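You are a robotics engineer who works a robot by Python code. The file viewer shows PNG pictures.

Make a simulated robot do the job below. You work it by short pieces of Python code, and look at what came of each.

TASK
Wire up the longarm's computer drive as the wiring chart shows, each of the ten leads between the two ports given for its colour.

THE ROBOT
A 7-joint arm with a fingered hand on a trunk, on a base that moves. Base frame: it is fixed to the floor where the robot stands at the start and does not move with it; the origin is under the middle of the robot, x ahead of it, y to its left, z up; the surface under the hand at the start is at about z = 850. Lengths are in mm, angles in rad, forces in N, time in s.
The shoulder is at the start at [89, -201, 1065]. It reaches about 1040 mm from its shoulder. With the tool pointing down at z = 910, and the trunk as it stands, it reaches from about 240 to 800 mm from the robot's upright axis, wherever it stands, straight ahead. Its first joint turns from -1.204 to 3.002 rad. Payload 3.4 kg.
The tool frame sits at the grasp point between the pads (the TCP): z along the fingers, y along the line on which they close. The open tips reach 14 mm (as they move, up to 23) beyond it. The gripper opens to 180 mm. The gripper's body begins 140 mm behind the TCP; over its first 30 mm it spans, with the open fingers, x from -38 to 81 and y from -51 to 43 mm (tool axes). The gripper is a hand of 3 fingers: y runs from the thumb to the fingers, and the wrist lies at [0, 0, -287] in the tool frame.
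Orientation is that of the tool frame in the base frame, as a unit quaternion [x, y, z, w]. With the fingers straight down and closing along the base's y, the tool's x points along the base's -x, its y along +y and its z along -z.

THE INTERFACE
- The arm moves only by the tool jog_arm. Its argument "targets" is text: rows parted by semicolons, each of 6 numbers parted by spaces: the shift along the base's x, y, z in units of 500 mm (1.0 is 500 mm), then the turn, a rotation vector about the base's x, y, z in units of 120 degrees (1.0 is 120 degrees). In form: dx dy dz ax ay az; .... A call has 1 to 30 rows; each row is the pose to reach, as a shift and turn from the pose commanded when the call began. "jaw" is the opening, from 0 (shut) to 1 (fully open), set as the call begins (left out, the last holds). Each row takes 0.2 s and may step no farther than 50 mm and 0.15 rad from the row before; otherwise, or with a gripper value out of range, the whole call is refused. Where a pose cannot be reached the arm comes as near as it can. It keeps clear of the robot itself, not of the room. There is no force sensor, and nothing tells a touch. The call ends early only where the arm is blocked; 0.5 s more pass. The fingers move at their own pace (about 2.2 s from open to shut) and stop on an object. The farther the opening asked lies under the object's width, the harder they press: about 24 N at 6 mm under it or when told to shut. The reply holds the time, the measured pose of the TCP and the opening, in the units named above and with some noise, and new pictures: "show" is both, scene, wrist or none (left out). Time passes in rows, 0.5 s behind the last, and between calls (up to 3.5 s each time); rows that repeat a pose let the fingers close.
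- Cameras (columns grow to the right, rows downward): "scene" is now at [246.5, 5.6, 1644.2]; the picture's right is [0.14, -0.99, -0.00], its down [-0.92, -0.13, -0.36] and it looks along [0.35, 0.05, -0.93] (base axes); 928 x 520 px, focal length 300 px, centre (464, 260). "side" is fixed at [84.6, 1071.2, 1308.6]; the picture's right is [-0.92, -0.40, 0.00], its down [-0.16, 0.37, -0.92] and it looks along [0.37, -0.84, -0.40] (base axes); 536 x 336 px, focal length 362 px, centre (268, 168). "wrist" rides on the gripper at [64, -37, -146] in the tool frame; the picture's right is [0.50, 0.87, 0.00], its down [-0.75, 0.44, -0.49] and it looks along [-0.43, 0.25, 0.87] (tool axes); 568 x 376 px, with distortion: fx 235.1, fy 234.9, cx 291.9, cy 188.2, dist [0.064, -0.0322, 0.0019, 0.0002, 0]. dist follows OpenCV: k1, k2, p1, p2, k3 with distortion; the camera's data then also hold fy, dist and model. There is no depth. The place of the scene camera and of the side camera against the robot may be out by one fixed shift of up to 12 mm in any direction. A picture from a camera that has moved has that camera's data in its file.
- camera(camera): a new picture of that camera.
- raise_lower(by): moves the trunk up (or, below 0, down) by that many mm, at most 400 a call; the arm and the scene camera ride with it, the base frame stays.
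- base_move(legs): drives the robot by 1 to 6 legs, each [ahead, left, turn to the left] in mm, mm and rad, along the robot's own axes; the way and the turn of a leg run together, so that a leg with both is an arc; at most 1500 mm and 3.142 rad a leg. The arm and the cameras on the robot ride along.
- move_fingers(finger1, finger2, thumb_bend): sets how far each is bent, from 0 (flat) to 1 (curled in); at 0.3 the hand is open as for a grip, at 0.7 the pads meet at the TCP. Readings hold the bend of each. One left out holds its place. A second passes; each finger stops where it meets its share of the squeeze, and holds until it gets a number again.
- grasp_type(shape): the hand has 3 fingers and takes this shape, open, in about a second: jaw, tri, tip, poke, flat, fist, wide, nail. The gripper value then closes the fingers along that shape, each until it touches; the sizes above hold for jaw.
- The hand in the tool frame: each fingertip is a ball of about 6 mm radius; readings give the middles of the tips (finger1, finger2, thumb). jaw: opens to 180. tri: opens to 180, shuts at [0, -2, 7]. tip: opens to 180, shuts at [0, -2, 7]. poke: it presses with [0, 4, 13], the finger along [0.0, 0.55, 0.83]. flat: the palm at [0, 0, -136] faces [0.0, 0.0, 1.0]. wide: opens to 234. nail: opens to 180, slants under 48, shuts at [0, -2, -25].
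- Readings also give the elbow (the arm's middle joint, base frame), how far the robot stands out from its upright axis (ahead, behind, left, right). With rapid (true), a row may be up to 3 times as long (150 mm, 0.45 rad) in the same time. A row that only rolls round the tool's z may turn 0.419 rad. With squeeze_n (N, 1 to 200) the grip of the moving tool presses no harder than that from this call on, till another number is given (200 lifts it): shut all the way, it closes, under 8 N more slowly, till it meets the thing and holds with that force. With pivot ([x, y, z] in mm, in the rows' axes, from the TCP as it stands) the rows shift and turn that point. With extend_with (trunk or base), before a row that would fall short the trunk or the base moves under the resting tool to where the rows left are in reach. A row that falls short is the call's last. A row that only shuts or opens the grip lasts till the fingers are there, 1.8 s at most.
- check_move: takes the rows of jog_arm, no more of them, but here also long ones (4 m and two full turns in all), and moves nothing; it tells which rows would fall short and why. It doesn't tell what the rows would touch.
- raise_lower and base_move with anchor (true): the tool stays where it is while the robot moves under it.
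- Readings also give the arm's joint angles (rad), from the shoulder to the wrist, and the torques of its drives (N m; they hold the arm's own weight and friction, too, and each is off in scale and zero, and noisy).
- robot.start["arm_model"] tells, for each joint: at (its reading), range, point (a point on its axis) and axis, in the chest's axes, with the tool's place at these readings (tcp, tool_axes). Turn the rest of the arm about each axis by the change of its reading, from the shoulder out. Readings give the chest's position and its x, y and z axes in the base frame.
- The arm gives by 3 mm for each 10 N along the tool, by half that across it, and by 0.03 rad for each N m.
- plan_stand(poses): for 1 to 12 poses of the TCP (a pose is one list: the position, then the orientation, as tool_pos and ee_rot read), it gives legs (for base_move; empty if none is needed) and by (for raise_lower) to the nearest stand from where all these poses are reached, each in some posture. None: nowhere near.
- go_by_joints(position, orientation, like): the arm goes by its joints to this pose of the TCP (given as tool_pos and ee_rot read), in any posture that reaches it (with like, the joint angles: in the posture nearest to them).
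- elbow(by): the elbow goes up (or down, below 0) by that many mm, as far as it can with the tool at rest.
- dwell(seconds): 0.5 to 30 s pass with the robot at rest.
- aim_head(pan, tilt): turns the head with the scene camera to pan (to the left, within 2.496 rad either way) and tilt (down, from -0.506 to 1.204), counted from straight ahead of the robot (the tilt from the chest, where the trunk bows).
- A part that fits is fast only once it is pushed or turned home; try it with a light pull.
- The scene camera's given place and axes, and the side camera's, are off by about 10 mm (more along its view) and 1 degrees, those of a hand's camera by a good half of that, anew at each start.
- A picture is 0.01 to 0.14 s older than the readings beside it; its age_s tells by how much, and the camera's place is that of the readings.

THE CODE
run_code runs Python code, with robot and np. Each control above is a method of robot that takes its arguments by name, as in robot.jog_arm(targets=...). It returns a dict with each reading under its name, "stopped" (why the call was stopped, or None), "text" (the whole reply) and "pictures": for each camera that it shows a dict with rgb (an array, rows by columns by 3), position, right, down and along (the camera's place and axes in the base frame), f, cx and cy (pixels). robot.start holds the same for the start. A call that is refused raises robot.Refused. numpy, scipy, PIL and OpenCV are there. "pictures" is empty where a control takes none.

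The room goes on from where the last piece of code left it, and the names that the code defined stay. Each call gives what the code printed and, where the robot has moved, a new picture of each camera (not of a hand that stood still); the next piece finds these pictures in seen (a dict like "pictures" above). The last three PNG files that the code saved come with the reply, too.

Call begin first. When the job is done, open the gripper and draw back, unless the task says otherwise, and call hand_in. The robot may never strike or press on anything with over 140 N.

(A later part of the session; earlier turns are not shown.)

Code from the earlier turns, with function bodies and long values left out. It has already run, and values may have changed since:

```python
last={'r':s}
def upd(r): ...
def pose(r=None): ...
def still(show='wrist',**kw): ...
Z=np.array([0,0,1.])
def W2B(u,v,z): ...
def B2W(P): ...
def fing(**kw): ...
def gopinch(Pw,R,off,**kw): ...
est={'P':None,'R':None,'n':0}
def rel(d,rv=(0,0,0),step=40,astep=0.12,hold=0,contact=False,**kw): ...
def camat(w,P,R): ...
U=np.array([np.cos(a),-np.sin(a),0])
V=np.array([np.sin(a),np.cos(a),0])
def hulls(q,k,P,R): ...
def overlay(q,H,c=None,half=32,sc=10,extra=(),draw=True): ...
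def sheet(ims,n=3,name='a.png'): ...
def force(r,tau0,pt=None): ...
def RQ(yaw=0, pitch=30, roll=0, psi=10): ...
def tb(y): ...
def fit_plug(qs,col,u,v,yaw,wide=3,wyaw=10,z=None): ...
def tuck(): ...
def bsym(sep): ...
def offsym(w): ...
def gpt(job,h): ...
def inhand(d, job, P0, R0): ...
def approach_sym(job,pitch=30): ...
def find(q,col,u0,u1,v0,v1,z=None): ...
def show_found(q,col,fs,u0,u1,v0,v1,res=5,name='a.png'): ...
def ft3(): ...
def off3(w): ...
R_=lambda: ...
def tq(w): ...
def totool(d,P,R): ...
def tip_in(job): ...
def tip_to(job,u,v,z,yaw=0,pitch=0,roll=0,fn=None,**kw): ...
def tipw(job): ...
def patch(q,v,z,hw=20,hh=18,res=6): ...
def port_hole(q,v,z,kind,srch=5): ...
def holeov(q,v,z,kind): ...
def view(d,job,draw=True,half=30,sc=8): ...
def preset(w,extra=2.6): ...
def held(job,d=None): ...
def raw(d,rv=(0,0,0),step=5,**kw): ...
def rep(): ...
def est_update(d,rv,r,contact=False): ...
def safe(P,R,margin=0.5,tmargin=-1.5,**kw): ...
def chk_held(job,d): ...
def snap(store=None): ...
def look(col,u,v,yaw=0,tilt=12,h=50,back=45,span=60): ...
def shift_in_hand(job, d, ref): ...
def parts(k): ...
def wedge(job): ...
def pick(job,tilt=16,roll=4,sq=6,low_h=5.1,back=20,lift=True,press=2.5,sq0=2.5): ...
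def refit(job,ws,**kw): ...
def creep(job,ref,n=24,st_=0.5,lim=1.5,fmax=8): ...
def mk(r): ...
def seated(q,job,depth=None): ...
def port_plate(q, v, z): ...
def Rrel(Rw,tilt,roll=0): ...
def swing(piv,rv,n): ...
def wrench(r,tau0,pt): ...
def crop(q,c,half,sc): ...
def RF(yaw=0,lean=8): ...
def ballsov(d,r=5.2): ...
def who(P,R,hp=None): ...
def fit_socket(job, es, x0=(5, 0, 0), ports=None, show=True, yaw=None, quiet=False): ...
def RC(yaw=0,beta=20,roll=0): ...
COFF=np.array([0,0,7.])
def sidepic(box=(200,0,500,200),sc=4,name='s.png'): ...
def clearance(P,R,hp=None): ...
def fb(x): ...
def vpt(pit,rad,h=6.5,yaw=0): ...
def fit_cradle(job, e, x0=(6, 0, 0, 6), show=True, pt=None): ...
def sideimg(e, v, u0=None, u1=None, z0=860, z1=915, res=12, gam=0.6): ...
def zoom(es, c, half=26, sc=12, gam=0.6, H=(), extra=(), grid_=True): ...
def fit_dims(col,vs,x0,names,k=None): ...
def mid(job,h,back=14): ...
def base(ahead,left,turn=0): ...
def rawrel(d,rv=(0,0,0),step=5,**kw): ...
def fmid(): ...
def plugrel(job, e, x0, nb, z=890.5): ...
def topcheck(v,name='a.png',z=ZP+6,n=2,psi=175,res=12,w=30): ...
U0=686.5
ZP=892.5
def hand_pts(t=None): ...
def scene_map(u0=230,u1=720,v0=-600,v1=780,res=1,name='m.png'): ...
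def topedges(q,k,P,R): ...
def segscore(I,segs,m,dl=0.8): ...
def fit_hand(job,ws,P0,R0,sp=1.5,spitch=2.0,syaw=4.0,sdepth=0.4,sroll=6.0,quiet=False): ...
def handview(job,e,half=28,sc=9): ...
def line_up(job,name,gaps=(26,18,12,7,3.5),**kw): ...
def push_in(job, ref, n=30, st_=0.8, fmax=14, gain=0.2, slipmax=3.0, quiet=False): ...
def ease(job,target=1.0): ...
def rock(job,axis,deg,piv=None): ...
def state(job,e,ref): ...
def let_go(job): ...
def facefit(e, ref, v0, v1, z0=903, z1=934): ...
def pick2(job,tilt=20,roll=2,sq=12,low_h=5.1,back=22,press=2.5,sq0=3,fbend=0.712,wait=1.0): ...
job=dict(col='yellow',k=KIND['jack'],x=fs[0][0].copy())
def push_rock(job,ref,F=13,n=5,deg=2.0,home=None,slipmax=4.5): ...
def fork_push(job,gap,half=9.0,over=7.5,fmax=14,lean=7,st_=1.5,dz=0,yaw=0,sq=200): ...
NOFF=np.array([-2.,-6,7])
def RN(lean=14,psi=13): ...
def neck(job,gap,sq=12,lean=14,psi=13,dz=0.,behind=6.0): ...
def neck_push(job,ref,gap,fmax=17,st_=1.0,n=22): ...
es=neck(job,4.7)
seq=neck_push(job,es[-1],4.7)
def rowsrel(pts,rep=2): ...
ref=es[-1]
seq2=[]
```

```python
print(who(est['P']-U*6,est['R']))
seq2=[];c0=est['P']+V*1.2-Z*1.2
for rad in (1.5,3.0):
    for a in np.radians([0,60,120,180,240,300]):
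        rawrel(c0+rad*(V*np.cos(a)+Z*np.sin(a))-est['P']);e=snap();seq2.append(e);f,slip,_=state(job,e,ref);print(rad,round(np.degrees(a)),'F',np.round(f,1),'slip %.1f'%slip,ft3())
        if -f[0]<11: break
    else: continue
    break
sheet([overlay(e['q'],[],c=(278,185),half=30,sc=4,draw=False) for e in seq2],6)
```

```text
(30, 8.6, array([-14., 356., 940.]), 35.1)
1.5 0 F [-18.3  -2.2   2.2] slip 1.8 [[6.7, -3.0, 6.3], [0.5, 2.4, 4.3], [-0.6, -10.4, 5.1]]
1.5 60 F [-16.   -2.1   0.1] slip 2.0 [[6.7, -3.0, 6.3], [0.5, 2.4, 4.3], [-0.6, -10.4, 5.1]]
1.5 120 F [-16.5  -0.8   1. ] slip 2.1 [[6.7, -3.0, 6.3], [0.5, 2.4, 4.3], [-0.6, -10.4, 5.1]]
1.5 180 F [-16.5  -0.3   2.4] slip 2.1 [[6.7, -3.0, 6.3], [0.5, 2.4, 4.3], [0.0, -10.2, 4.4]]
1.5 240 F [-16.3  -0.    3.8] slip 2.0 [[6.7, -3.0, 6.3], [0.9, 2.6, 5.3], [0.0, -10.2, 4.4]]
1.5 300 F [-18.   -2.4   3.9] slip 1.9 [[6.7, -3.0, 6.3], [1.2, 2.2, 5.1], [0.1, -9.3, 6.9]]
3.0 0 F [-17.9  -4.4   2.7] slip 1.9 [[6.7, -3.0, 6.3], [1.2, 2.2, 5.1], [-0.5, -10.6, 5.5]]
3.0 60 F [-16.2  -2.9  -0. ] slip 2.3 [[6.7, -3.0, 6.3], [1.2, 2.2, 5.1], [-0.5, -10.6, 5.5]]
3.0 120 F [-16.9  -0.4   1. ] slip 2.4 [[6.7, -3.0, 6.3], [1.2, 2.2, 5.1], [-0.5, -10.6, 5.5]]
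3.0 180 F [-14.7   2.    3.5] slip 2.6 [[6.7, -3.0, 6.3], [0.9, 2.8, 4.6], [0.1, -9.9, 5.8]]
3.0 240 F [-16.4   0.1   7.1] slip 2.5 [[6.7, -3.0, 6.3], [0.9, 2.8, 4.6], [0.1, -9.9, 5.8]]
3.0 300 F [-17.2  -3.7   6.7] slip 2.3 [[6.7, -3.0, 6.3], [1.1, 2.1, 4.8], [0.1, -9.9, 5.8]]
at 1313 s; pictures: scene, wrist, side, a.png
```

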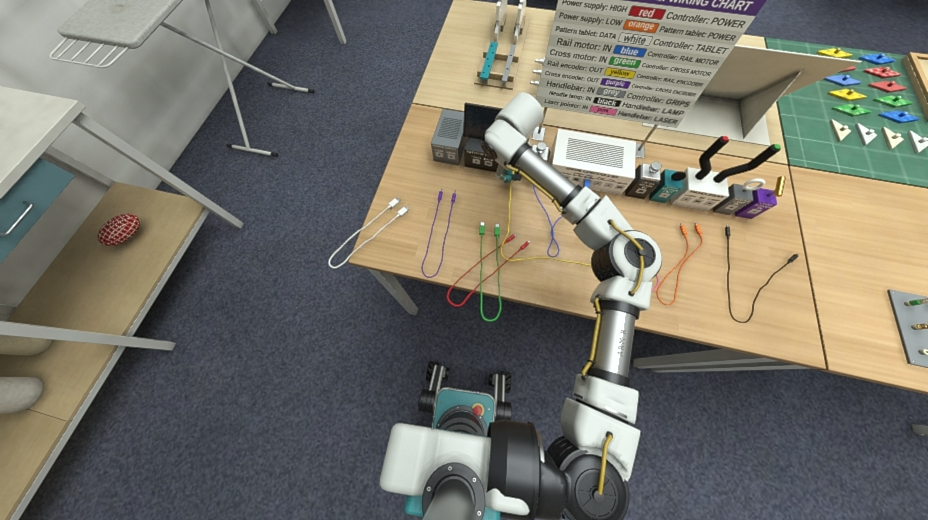

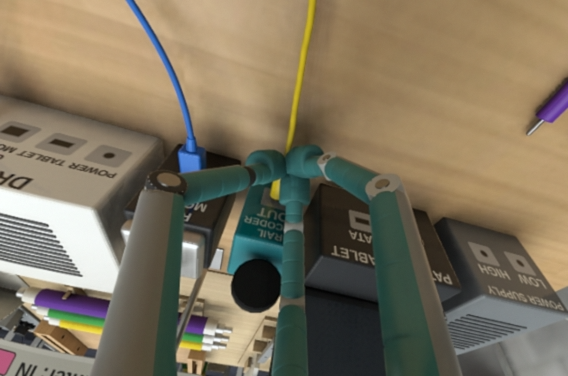

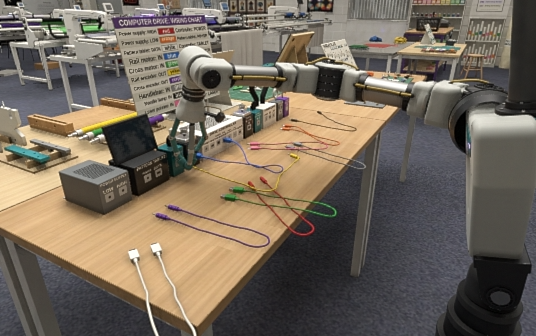

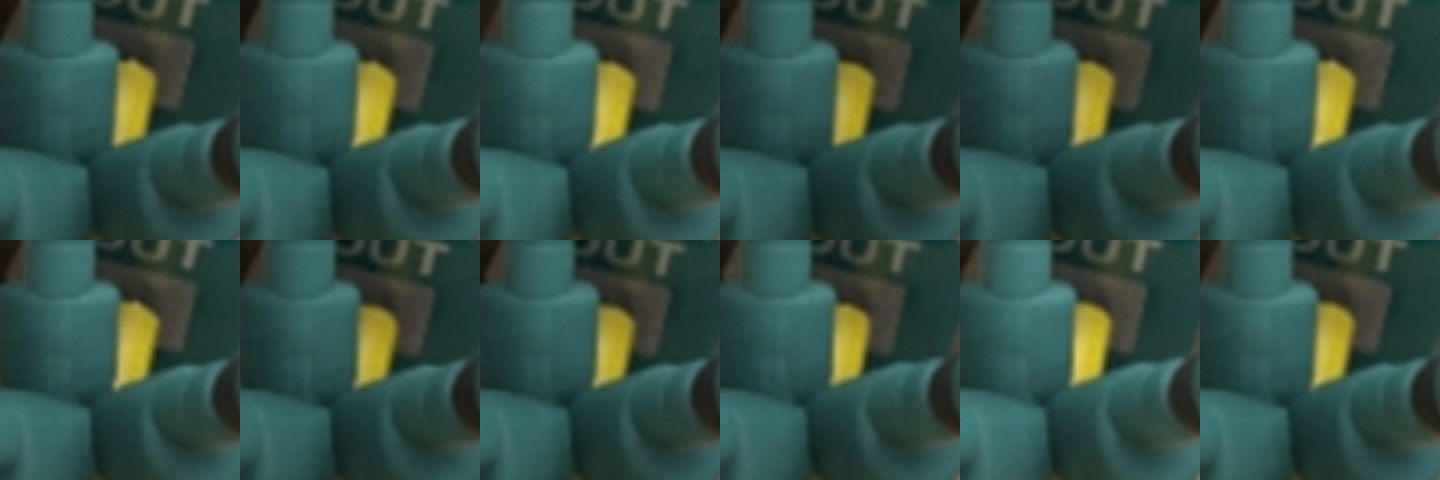

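```python
rawrel(c0-V*0.8+Z*0.3-est['P']);seq2=[]
for i in range(8):
    rawrel(U*1.0);e=snap();seq2.append(e);f,slip,_=state(job,e,ref);print(i,'F',np.round(f,1),'slip %.1f'%slip,ft3(),np.round(B2W(np.array(e['r']['tool_pos'])-e['P']),1))
    if -f[0]>27 or -f[0]<12: break
sheet([overlay(e['q'],[],c=(278,185),half=30,sc=6,draw=False) for e in seq2],4)
```

```text
0 F [-17.2  -1.5   3.4] slip 2.4 [[6.7, -3.0, 6.3], [1.1, 2.1, 4.8], [0.1, -9.9, 5.8]] [-5.4  1.9  0.6]
1 F [-21.6  -1.6   2.4] slip 2.5 [[6.7, -3.0, 6.3], [1.1, 2.1, 4.8], [0.5, -9.8, 6.5]] [-6.2  1.8  0.7]
2 F [-22.5  -1.8   2.5] slip 2.5 [[6.7, -3.0, 6.3], [1.1, 2.1, 4.8], [0.5, -9.8, 6.5]] [-7.4  2.6  0.9]
3 F [-24.9  -2.2   2.5] slip 2.5 [[6.7, -3.0, 6.3], [1.1, 2.1, 4.8], [0.0, -11.6, 6.4]] [-8.2  2.8  1. ]
4 F [-22.8  -1.9   4.2] slip 4.1 [[7.6, -3.4, 7.3], [2.5, 1.6, 5.4], [0.0, -11.6, 6.4]] [-7.5  1.   0.8]
5 F [-24.3  -2.    4.5] slip 4.3 [[7.6, -3.4, 7.3], [2.5, 1.6, 5.4], [0.0, -11.6, 6.4]] [-8.   1.   0.9]
6 F [-18.3  -2.    4.9] slip 5.3 [[9.0, -2.7, 7.9], [4.6, 0.6, 4.1], [0.0, -11.6, 6.4]] [-6.8  0.5  3.1]
7 F [-19.6  -1.5   5.7] slip 5.5 [[11.5, -3.0, 8.0], [4.7, 0.9, 2.9], [0.0, -11.6, 6.4]] [-6.2  0.3  3.3]
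at 1319 s; pictures: scene, wrist, side, a.png
```

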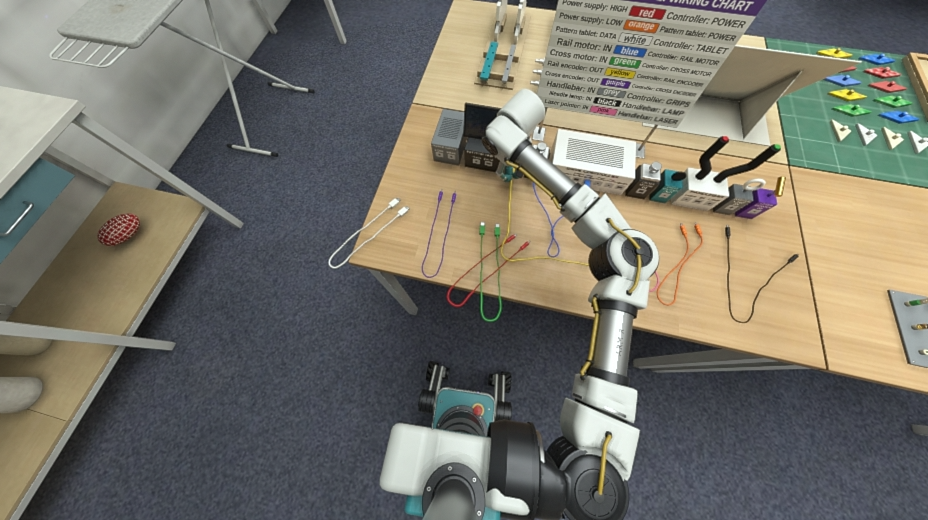

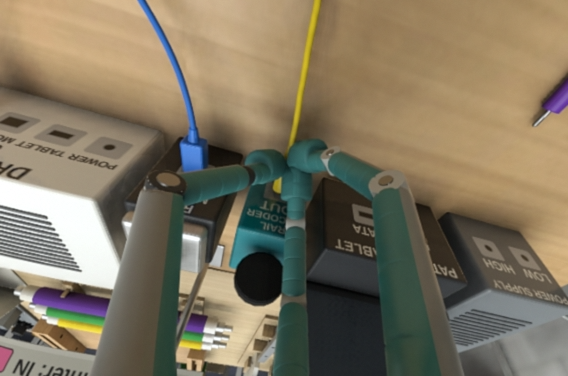

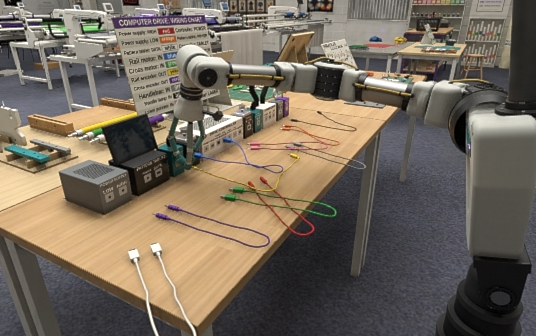

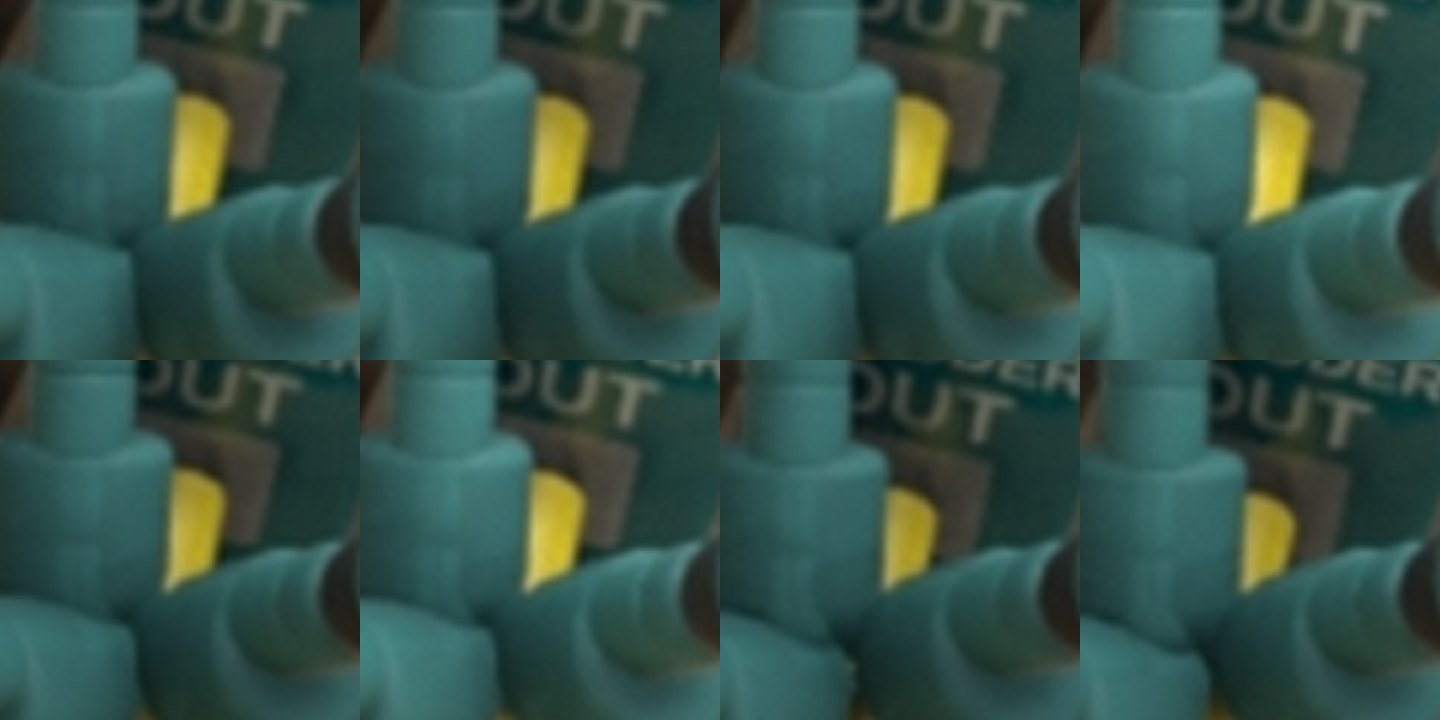

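```python
rawrel(-U*8);rawrel(-U*6);print(force(last['r'],job['tau0']),ft3())
def unneck():
    still('none',squeeze_n=200);fing(finger1=0.675,finger2=0.675,thumb_bend=0.64)
    rel(-U*8+Z*24,step=8,contact=True);fing(finger1=0.665,finger2=0.665,thumb_bend=0.6)
unneck()
im=topcheck(job['port'][0],z=ZP+2,name='b.png')
def regrip(job,gap,back=20,sq=12,lean=19,dz=-0.5):
    k=job['k'];pv,pz=job['port'];col=job['col'];z=pz+0.8;R=RQ(0,lean,0,0);w=k['w']
    off=np.array([0,2.4-5.2-w/2-1.2,7.]);ub=U0-gap-back
    gopinch(W2B(ub-30,pv,z+34),R,off)
    still('none',squeeze_n=200);yt=2.3-(w+10.4)-3.0
    fing(finger1=0.68,finger2=0.68,thumb_bend=tb(yt-5));fing(finger1=0.705,finger2=0.705,thumb_bend=tb(yt))
    gopinch(W2B(ub-8,pv,z+15),R,off);e1=snap()
    x,PR,s=fit_plug([e1['q']],col,U0-gap-k['L']/2,pv,0,z=z,wide=3,wyaw=4);print('fit',x,round(s,2),ft3())
    gopinch(W2B(ub-1,x[1],z+dz),R,off,step=5,contact=True);e2=snap();job['tau0']=np.array(e2['r']['joint torques'])
    x,PR,s=fit_plug([e2['q']],col,*x,z=z,wide=1,wyaw=3);print('fit',x,round(s,2))
    rawrel(V*1.0)
    still('none',jaw=0,squeeze_n=4);still('none',jaw=0,squeeze_n=sq);upd(robot.dwell(seconds=0.5));ref=snap();print('shut',ft3(),np.round(force(ref['r'],job['tau0']),1))
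    job['Pin'],job['Rin']=totool(ref,*PR);job['ty']=ft3()[2][1];job['x']=x
    return [e1,e2,ref]
es=regrip(job,4.7);ref=es[-1];seq=[]
for i in range(7):
    rawrel(-U*0.7);e=snap();seq.append(e);f,slip,dep=state(job,e,ref);print(i,np.round(f,1),'slip %.1f depth %.1f'%(slip,dep),ft3())
    if f[0]>7: break
sheet([overlay(e['q'],[],c=(278,178),half=30,sc=5,draw=False) for e in es+seq],5)
```

```text
[ 3.83 -2.04  4.73] [[6.7, -1.9, 8.5], [2.2, 2.7, 4.2], [0.2, -7.7, 4.8]]
fit [670.68 344.14   2.22] 0.72 [[5.6, 4.7, 6.2], [-6.0, 4.1, 7.3], [-0.4, -21.5, 7.6]]
fit [669.03 344.17  -1.24] 0.83
shut [[3.5, 1.7, 5.8], [-4.6, -0.1, 5.9], [-0.4, -19.0, 6.0]] [-0.1 -3.1 -0. ]
0 [ 0.  -3.1 -0.1] slip -0.0 depth 8.8 [[3.5, 1.7, 5.8], [-4.6, -0.1, 5.9], [-0.4, -19.0, 6.0]]
1 [ 1.5 -2.6  0.2] slip -0.2 depth 8.8 [[3.5, 1.7, 5.8], [-4.6, -0.1, 5.9], [-0.4, -19.0, 6.0]]
2 [ 2.6 -3.1  0.6] slip -0.3 depth 8.7 [[3.5, 1.7, 5.8], [-4.6, -0.1, 5.9], [-0.4, -19.0, 6.0]]
3 [ 5.3 -3.  -0.2] slip -0.6 depth 9.1 [[3.5, 1.7, 5.8], [-4.6, -0.1, 5.9], [-0.4, -19.0, 6.0]]
4 [ 5.8 -3.2  0.7] slip -0.8 depth 8.8 [[3.5, 1.7, 5.8], [-4.6, -0.1, 5.9], [-0.4, -19.0, 6.0]]
5 [ 8.6 -3.1 -0.5] slip -1.0 depth 9.3 [[2.8, 1.9, 6.0], [-4.6, -0.1, 5.9], [-0.4, -19.0, 6.0]]
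at 1350 s; pictures: scene, wrist, side, b.png, a.png
```

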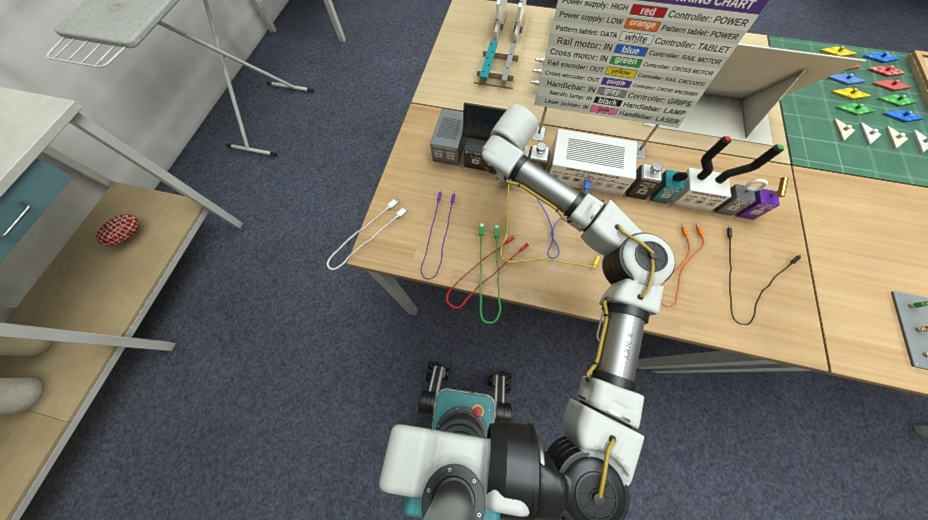

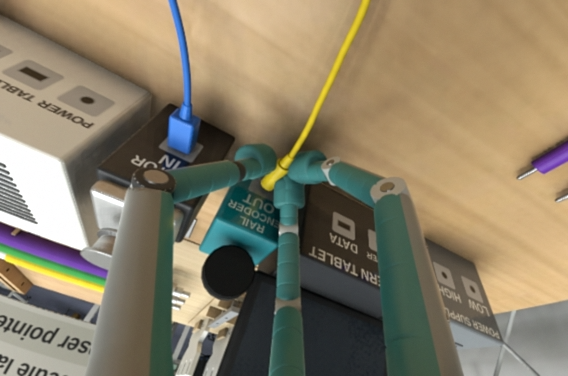

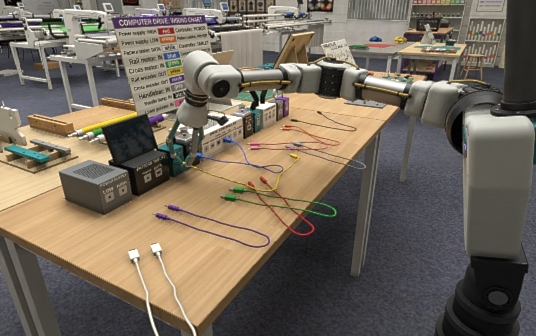

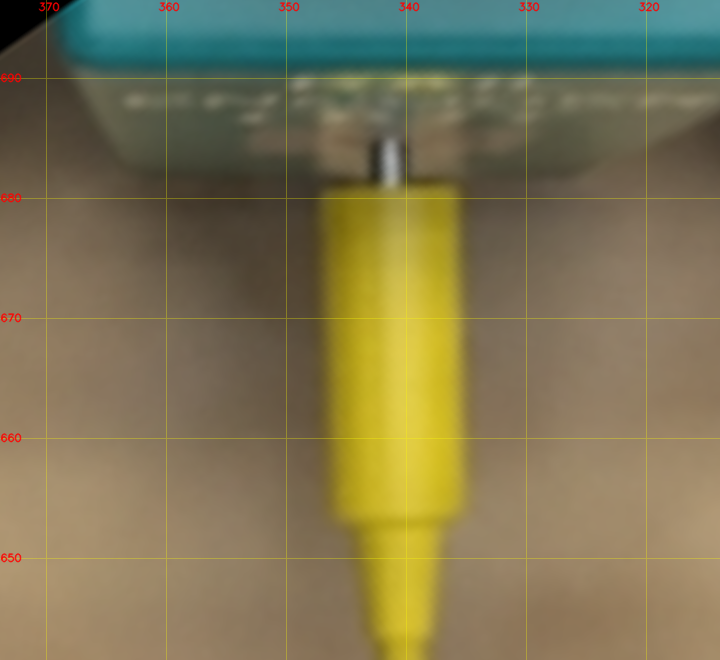

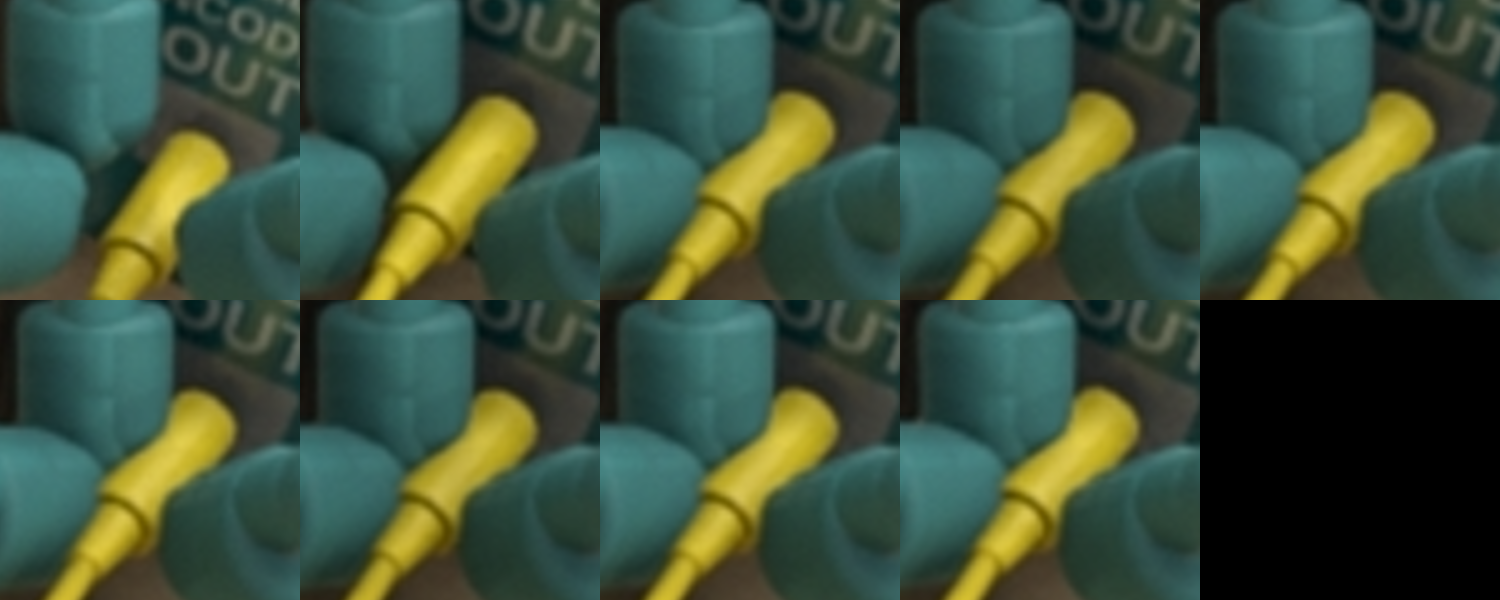

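```python
seq=[]
rawrel(U*0.7)
for d in (-V*0.7,-V*0.7,-V*0.7,-V*0.7,Z*0.7,-Z*1.4,Z*0.7):
    rawrel(d);e=snap();seq.append(e);f,slip,dep=state(job,e,ref);print(np.round(B2W(d),1),np.round(f,1),'slip %.1f depth %.1f'%(slip,dep),ft3())
sheet([overlay(e['q'],[],c=(278,178),half=30,sc=5,draw=False) for e in seq],4)
```

```text
[ 0.  -0.7  0. ] [ 5.7 -2.4  0.7] slip -0.9 depth 8.8 [[2.1, 1.0, 6.0], [-4.6, -0.1, 5.9], [-0.4, -19.0, 6.0]]
[ 0.  -0.7  0. ] [ 5.9 -1.3 -0.1] slip -0.8 depth 8.8 [[2.1, 1.0, 6.0], [-4.6, -0.1, 5.9], [-0.4, -19.0, 6.0]]
[ 0.  -0.7  0. ] [ 5.4 -0.7  0.4] slip -0.8 depth 8.6 [[4.0, 1.3, 5.8], [-4.3, 1.8, 6.0], [-0.4, -19.0, 6.0]]
[ 0.  -0.7  0. ] [ 4.4  0.1 -0.5] slip -0.6 depth 8.1 [[4.0, 1.3, 5.8], [-4.3, 1.8, 6.0], [-0.4, -17.2, 6.9]]
[0.  0.  0.7] [3.7 0.2 0. ] slip -0.6 depth 7.9 [[4.0, 1.3, 5.8], [-4.3, 1.8, 6.0], [-0.4, -17.2, 6.9]]
[ 0.   0.  -1.4] [1.8 0.8 0.8] slip -0.4 depth 7.0 [[3.8, 1.4, 5.8], [-4.3, 1.8, 6.0], [-0.4, -17.2, 6.9]]
[0.  0.  0.7] [1.5 0.8 0.5] slip -0.3 depth 6.8 [[3.8, 1.4, 5.8], [-4.3, 1.8, 6.0], [-0.4, -17.2, 6.9]]
at 1356 s; pictures: scene, wrist, side, a.png
```

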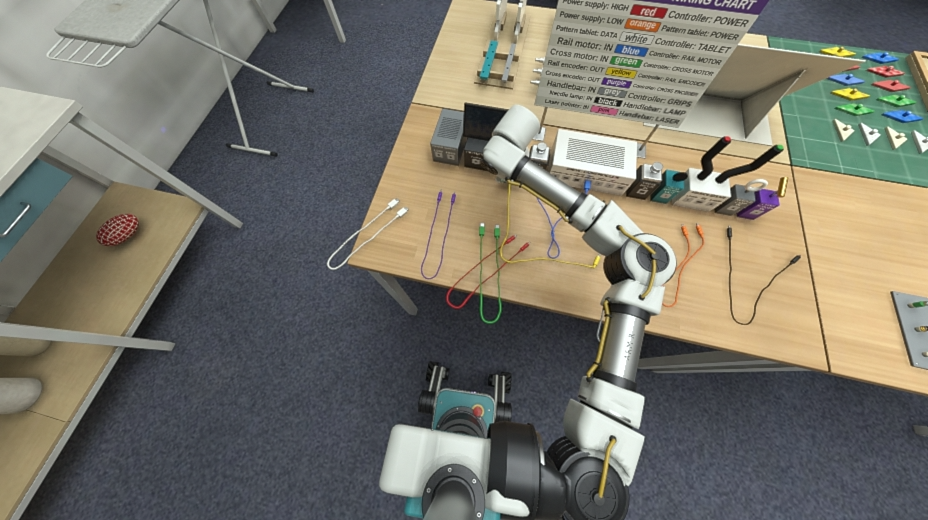

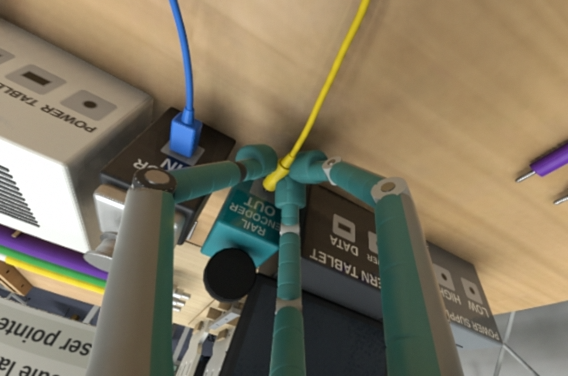

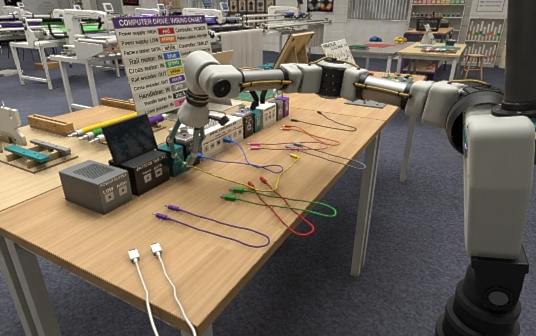

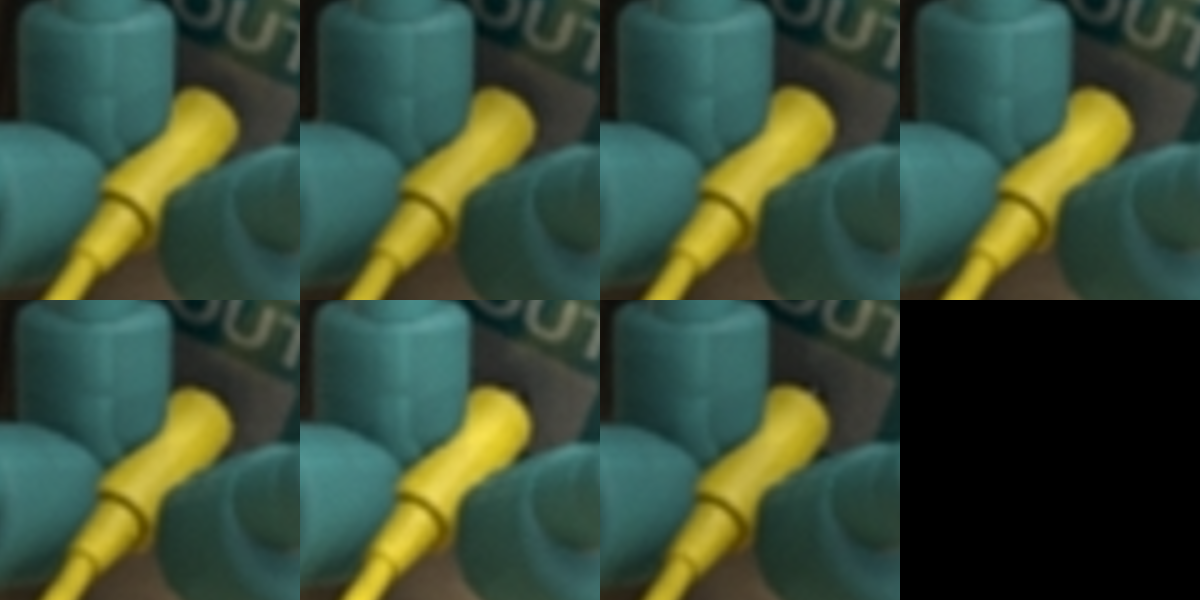

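```python
def feel_in(job,ref,F=5.5,n=40,home=None,r0=0.7,slipmax=3.5,quiet=False):
    # keep the push near F; when stuck, walk a small spiral and stay where the plug lets go
    home=job['k']['Lt'] if home is None else home;seq=[];c=np.zeros(2);cur=np.zeros(2);j=0;dref=None
    e=snap();f,slip,dep=state(job,e,ref);why='steps'
    for i in range(n):
        st_=np.clip(0.4*(F+f[0]),-0.5,0.8) if -f[0]<F-1 or -f[0]>F+1.5 else 0
        if clearance(est['P']+U*(st_+0.3*f[0]),est['R'])[0]<0.3: why='clearance';break
        if st_>0.3: j=0;c=cur.copy();new=cur
        else:
            j+=1;a=j*1.1;rad=r0*min(0.7+j/6,3);new=c+rad*np.array([np.cos(a),np.sin(a)])
        rawrel(U*st_+V*(new[0]-cur[0])+Z*(new[1]-cur[1]));cur=new.copy()
        e=snap();seq.append(e);f,slip,dep=state(job,e,ref)
        if not quiet: print('%d st %.1f lat %s F %s slip %.1f depth %.1f'%(i,st_,np.round(cur,1),np.round(f,1),slip,dep))
        if ft3()[2][1]>job['ty']+4.5: why='lost';break
        if slip>slipmax: why='slip';break
        if dep>home and j>=3: why='home';break
        if j>=14: why='stuck';break
    job['dep']=dep;print('end:',why,'depth %.1f'%dep);return seq
seq=feel_in(job,ref)
sheet([overlay(e['q'],[],c=(278,178),half=30,sc=5,draw=False) for e in seq[::-1][::4][::-1]],5)
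```

```text
0 st 0.8 lat [0. 0.] F [ 0.9  0.7 -0.4] slip -0.1 depth 7.2
1 st 0.8 lat [0. 0.] F [-2.8  0.5  0.5] slip 0.3 depth 6.4
2 st 0.8 lat [0. 0.] F [-3.8  0.5  0.1] slip 0.4 depth 6.8
3 st 0.7 lat [0. 0.] F [-4.2  0.5  0.3] slip 0.5 depth 7.2
4 st 0.5 lat [0. 0.] F [-4.6  0.4  0.5] slip 0.6 depth 7.5
5 st 0.0 lat [0.3 0.5] F [-5.6  0.3 -0.1] slip 0.7 depth 7.0
6 st 0.0 lat [-0.4  0.6] F [-6.   0.5  0.7] slip 0.8 depth 6.8
7 st 0.0 lat [-0.8 -0.1] F [-5.8  0.5  0.6] slip 0.8 depth 6.9
8 st 0.0 lat [-0.3 -0.9] F [-5.7  0.3  1. ] slip 0.8 depth 7.0
9 st 0.0 lat [ 0.8 -0.8] F [-4.8  0.   0.6] slip 0.7 depth 7.3
10 st 0.0 lat [1.1 0.4] F [-4.1 -0.3 -0.2] slip 0.6 depth 7.6
11 st 0.6 lat [1.1 0.4] F [-4.6 -0.  -0. ] slip 0.6 depth 8.0
12 st 0.0 lat [1.4 0.9] F [-4.9 -0.1  0.2] slip 0.6 depth 7.9
13 st 0.0 lat [0.7 1. ] F [-4.8 -0.1  0.1] slip 0.7 depth 7.9
14 st 0.0 lat [0.3 0.2] F [-5.4  0.1  1. ] slip 0.7 depth 7.7
15 st 0.0 lat [ 0.8 -0.5] F [-6.4  0.2  0.7] slip 0.8 depth 7.3
16 st 0.0 lat [ 1.9 -0.4] F [-6.9 -0.7  0.6] slip 0.9 depth 7.0
17 st 0.0 lat [2.3 0.7] F [-5.  -1.  -0.3] slip 0.7 depth 7.9
18 st 0.0 lat [1.3 1.7] F [-4.8 -0.5 -1.2] slip 0.8 depth 7.8
19 st 0.0 lat [-0.   1.2] F [-5.7  0.2  0.7] slip 0.8 depth 7.5
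20 st 0.0 lat [-0.2 -0.3] F [-5.3  0.2  1.1] slip 0.7 depth 7.7
21 st 0.0 lat [ 1.1 -1.3] F [-5.1 -0.3  1.4] slip 0.8 depth 7.7
22 st 0.0 lat [ 2.7 -0.4] F [-3.9 -1.3  0.1] slip 0.6 depth 8.3
23 st 0.6 lat [ 2.7 -0.4] F [-6.2 -1.6  0.2] slip 0.9 depth 7.9
24 st 0.0 lat [3.  0.1] F [-6.1 -1.6  0.1] slip 0.9 depth 7.9
25 st 0.0 lat [2.3 0.2] F [-6.2 -1.6  0.3] slip 0.9 depth 7.9
26 st 0.0 lat [ 1.9 -0.6] F [-6.3 -1.6  0.4] slip 0.9 depth 7.8
27 st 0.0 lat [ 2.4 -1.3] F [-5.4 -1.6  1.7] slip 0.7 depth 8.3
28 st 0.0 lat [ 3.5 -1.2] F [-6.2 -2.9  1.4] slip 0.9 depth 7.8
29 st 0.0 lat [ 3.8 -0.1] F [-6.1 -3.2  0. ] slip 1.0 depth 7.8
30 st 0.0 lat [2.9 0.9] F [-4.7 -2.3 -0.8] slip 0.8 depth 8.5
31 st 0.0 lat [1.6 0.4] F [-5.3 -0.9  0.6] slip 0.8 depth 8.2
32 st 0.0 lat [ 1.3 -1.1] F [-5.4 -0.5  1.5] slip 0.9 depth 8.1
33 st 0.0 lat [ 2.7 -2.1] F [-5.8 -2.2  2.1] slip 1.0 depth 7.9
34 st 0.0 lat [ 4.3 -1.2] F [-6.1 -4.2  1.7] slip 1.0 depth 7.8
35 st 0.0 lat [4.2 0.7] F [-4.  -3.4 -0.2] slip 0.9 depth 8.5
36 st 0.6 lat [4.2 0.7] F [-6.4 -3.6 -0.1] slip 1.1 depth 8.2
37 st 0.0 lat [4.5 1.2] F [-6.4 -3.6  0. ] slip 1.1 depth 8.2
38 st 0.0 lat [3.8 1.3] F [-6.6 -3.6  0.3] slip 1.1 depth 8.1
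39 st 0.0 lat [3.4 0.6] F [-7.1 -2.8  0.4] slip 1.1 depth 7.9
end: steps depth 7.9
at 1386 s; pictures: scene, wrist, side, a.png
```

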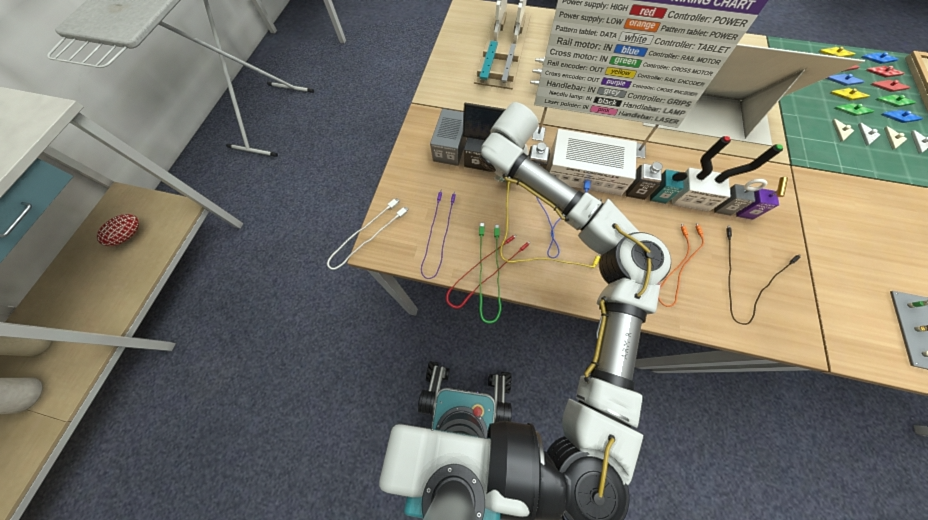

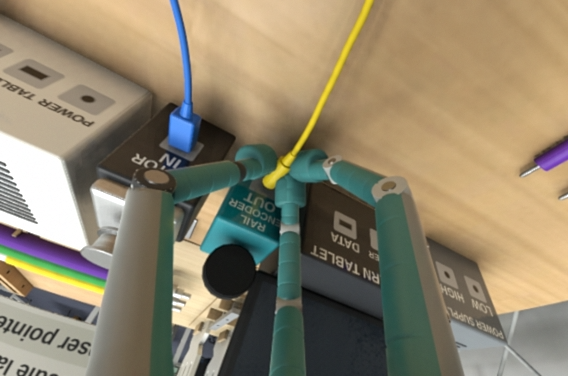

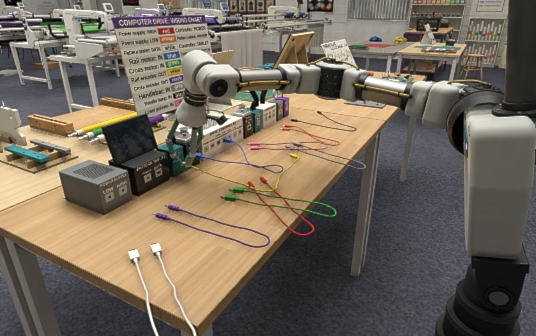

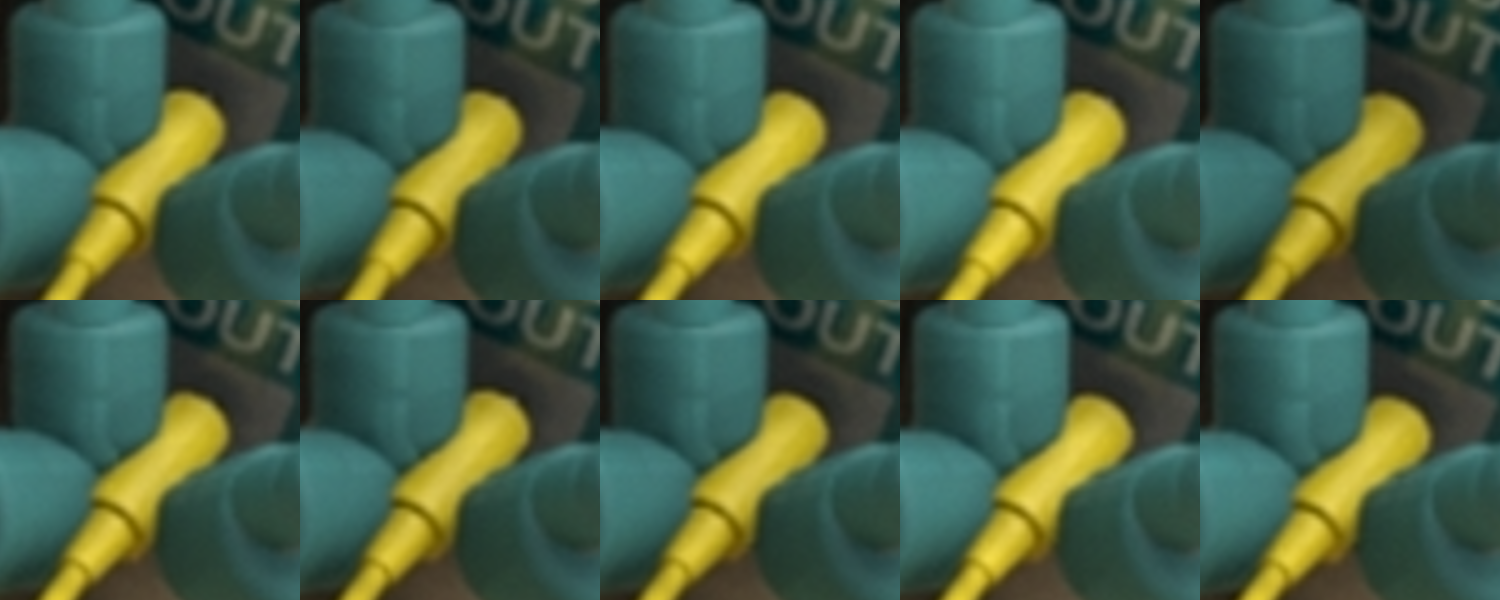

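```python
rawrel(V*(0.2-3.4)+Z*(0.3-0.6));rawrel(-U*2.2);e=snap();print(state(job,e,ref))
still('none',jaw=0,squeeze_n=17);upd(robot.dwell(seconds=0.5));e=snap();print(state(job,e,ref),ft3())
still('none',jaw=0,squeeze_n=22);upd(robot.dwell(seconds=0.5));e=snap();print(state(job,e,ref),ft3());seq=[e];job['ty']=ft3()[2][1]
def null_push(job,ref,fmax=17,n=24,st_=0.6,g=0.55,bz=0.08,slipmax=4.5):
    e=snap();f,slip,dep=state(job,e,ref);seq=[];lat=np.zeros(2);why='steps'
    for i in range(n):
        err=np.array([f[1],f[2]+bz*f[0]]);dl=np.clip(g*np.sign(err)*np.maximum(abs(err)-0.25,0),-.6,.6);lat+=dl
        s_=st_ if np.abs(err).max()<1.2 else 0
        if clearance(est['P']+U*(s_+0.3*f[0]),est['R'])[0]<0.3: why='clearance';break
        rawrel(U*s_+V*dl[0]+Z*dl[1]);e=snap();seq.append(e);f,slip,dep=state(job,e,ref)
        print('%d lat %s F %s slip %.1f depth %.1f'%(i,np.round(lat,1),np.round(f,1),slip,dep))
        if abs(ft3()[2][1]-job['ty'])>4: why='lost';break
        if slip>slipmax: why='slip';break
        if -f[0]>fmax: why='force';break
    job['dep']=dep;print('end:',why);return seq
seq+=null_push(job,ref)
sheet([overlay(e['q'],[],c=(278,178),half=30,sc=5,draw=False) for e in seq[::-1][::3][::-1]],5)
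```

```text
(array([-3.2 , -0.25,  0.21]), np.float64(0.8849840576171873), np.float64(7.260871735126609))
(array([-1.  , -0.52,  0.46]), np.float64(0.9096100858688355), np.float64(7.983070667467138)) [[4.1, 2.1, 6.1], [-2.9, 1.0, 5.6], [0.7, -17.3, 5.1]]
(array([-0.8 , -0.89,  0.57]), np.float64(0.9700293552398686), np.float64(7.990943579276386)) [[4.1, 2.1, 6.1], [-2.1, 1.6, 5.9], [0.7, -17.3, 5.1]]
0 lat [-0.3  0.2] F [-0.5 -0.4 -0.3] slip 1.0 depth 8.6
1 lat [-0.4  0.2] F [-3.2 -0.5  0.7] slip 1.3 depth 8.0
2 lat [-0.6  0.3] F [-3.9 -0.6  0.7] slip 1.4 depth 8.3
3 lat [-0.7  0.4] F [-6.6 -0.2  0.9] slip 1.7 depth 7.7
4 lat [-0.7  0.4] F [-7.4 -0.6  0.7] slip 1.9 depth 7.8
5 lat [-0.9  0.4] F [-8.  -0.2  0.1] slip 1.9 depth 8.2
6 lat [-0.9  0.3] F [-10.1  -0.4   0.6] slip 2.5 depth 7.6
7 lat [-1.   0.3] F [-9.9 -0.4  0.5] slip 2.4 depth 8.2
8 lat [-1.1  0.3] F [-10.4  -0.4   0.3] slip 2.6 depth 8.5
9 lat [-1.2  0.1] F [-11.4  -0.5   0.4] slip 3.2 depth 8.2
10 lat [-1.3 -0. ] F [-12.1  -0.4   1.4] slip 3.2 depth 8.5
11 lat [-1.4  0.1] F [-14.   -1.    0.4] slip 3.4 depth 8.3
12 lat [-1.8 -0.2] F [-14.7  -0.2   0.5] slip 3.6 depth 8.4
13 lat [-1.8 -0.4] F [-14.8   0.1   1.9] slip 3.8 depth 8.8
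14 lat [-1.8 -0.1] F [-16.3  -0.1   0.8] slip 4.5 depth 8.2
15 lat [-1.8 -0.3] F [-17.6  -0.5   2.1] slip 4.8 depth 8.0
end: slip
at 1403 s; pictures: scene, wrist, side, a.png
```

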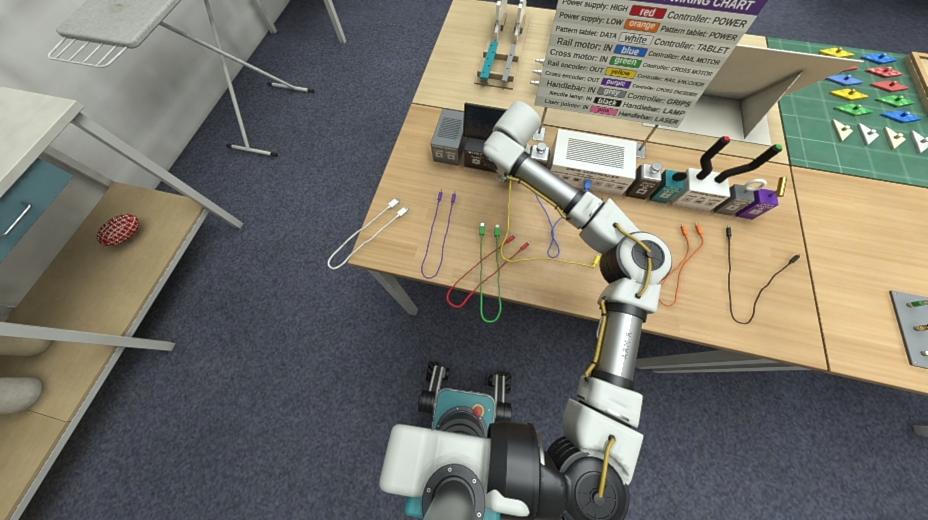

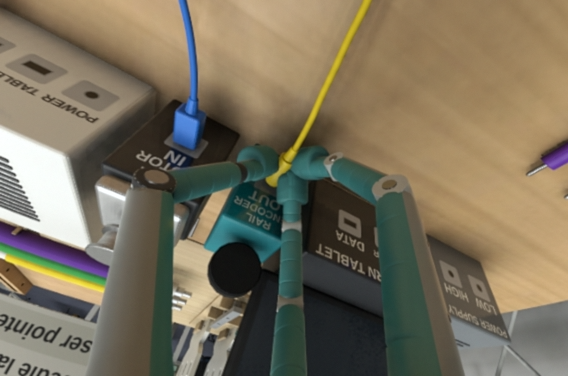

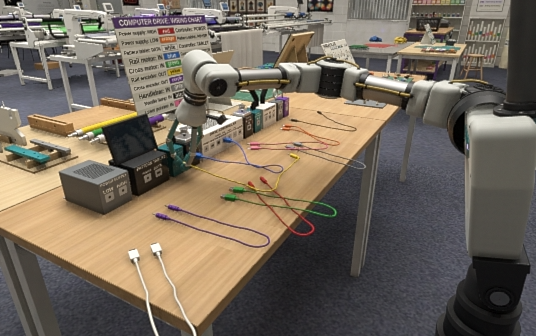

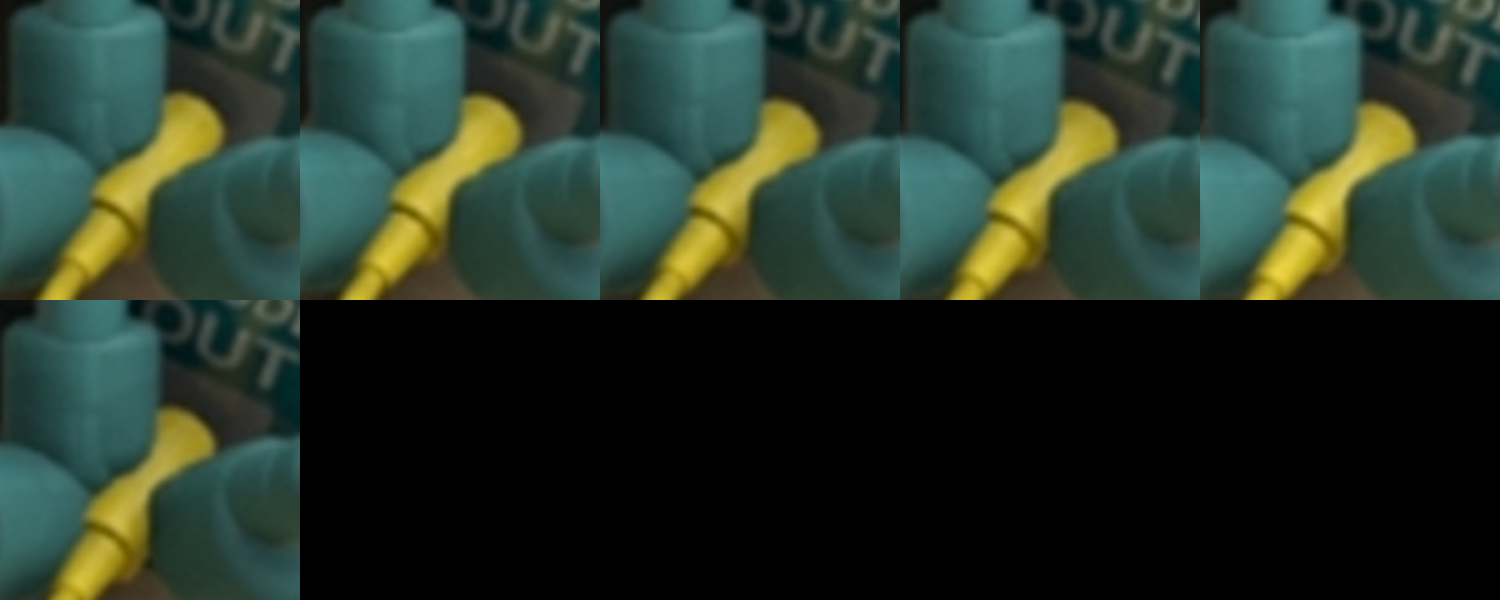

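```python
print(ease(job,0));still('none',jaw=0,squeeze_n=12);e=snap();print(state(job,e,ref),ft3())
P0=est['P'].copy();seq=[]
rawrel(-U*3.5);e=snap();print('back',state(job,e,ref))
done=False
for dv,dz in ((1,0),(1,0.8),(1,-0.8),(0.2,0),(1.8,0),(0.3,0.8),(1.7,-0.8),(1.7,0.8),(0.3,-0.8),(1,1.6),(1,-1.6)):
    rawrel(P0-U*3.5+V*dv+Z*dz-est['P']);e=snap();fb_,_,db=state(job,e,ref)
    rawrel(U*6.0,step=3);e=snap();seq.append(e);f,slip,dep=state(job,e,ref)
    print((dv,dz),'out',np.round(fb_,1),'%.1f'%db,'| in',np.round(f,1),'slip %.1f depth %.1f'%(slip,dep))
    if dep>10 or abs(ft3()[2][1]-job['ty'])>4: break
    rawrel(-U*6.0,step=3)
sheet([overlay(e['q'],[],c=(278,178),half=30,sc=4,draw=False) for e in seq],6)
```

```text
[0.57 0.43 0.85]
(array([0.68, 0.68, 1.62]), np.float64(3.4170231449127186), np.float64(8.23484760682322)) [[6.4, 1.9, 6.9], [-0.9, 0.4, 5.1], [0.4, -17.3, 5.4]]
back (array([6.33, 0.69, 1.28]), np.float64(2.2012627832889557), np.float64(7.873416345361887))
(1, 0) out [6.6 0.5 1.4] 8.1 | in [-6.3  0.4  1.9] slip 3.5 depth 8.3
(1, 0.8) out [4.2 0.3 0.2] 7.0 | in [-7.3  0.5  1.5] slip 3.7 depth 7.8
(1, -0.8) out [4.  0.6 2.9] 7.0 | in [-7.4  0.3  3.2] slip 3.6 depth 7.8
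(0.2, 0) out [5.8 0.7 1.6] 7.6 | in [-5.9  1.1  1.8] slip 3.5 depth 8.4
(1.8, 0) out [ 4.4 -0.1  1.6] 7.1 | in [-7.1 -0.5  2.1] slip 3.8 depth 7.7
(0.3, 0.8) out [4.8 1.1 1.3] 7.2 | in [-7.8  0.9  1.7] slip 4.1 depth 7.1
(1.7, -0.8) out [4.3 0.1 2.3] 7.0 | in [-8.7 -0.   3.7] slip 4.1 depth 6.8
(1.7, 0.8) out [ 4.2 -0.3  0.6] 6.8 | in [-7.8  0.   1.9] slip 4.1 depth 7.2
(0.3, -0.8) out [3.2 1.1 4.2] 6.4 | in [-7.5  1.3  3.1] slip 4.2 depth 7.2
(1, 1.6) out [4.2 0.8 0.7] 6.7 | in [-6.8  0.6  1. ] slip 4.9 depth 6.7
(1, -1.6) out [2.9 0.4 5. ] 5.7 | in [-7.2  0.1  4.8] slip 4.9 depth 6.5
at 1434 s; pictures: scene, wrist, side, a.png
```

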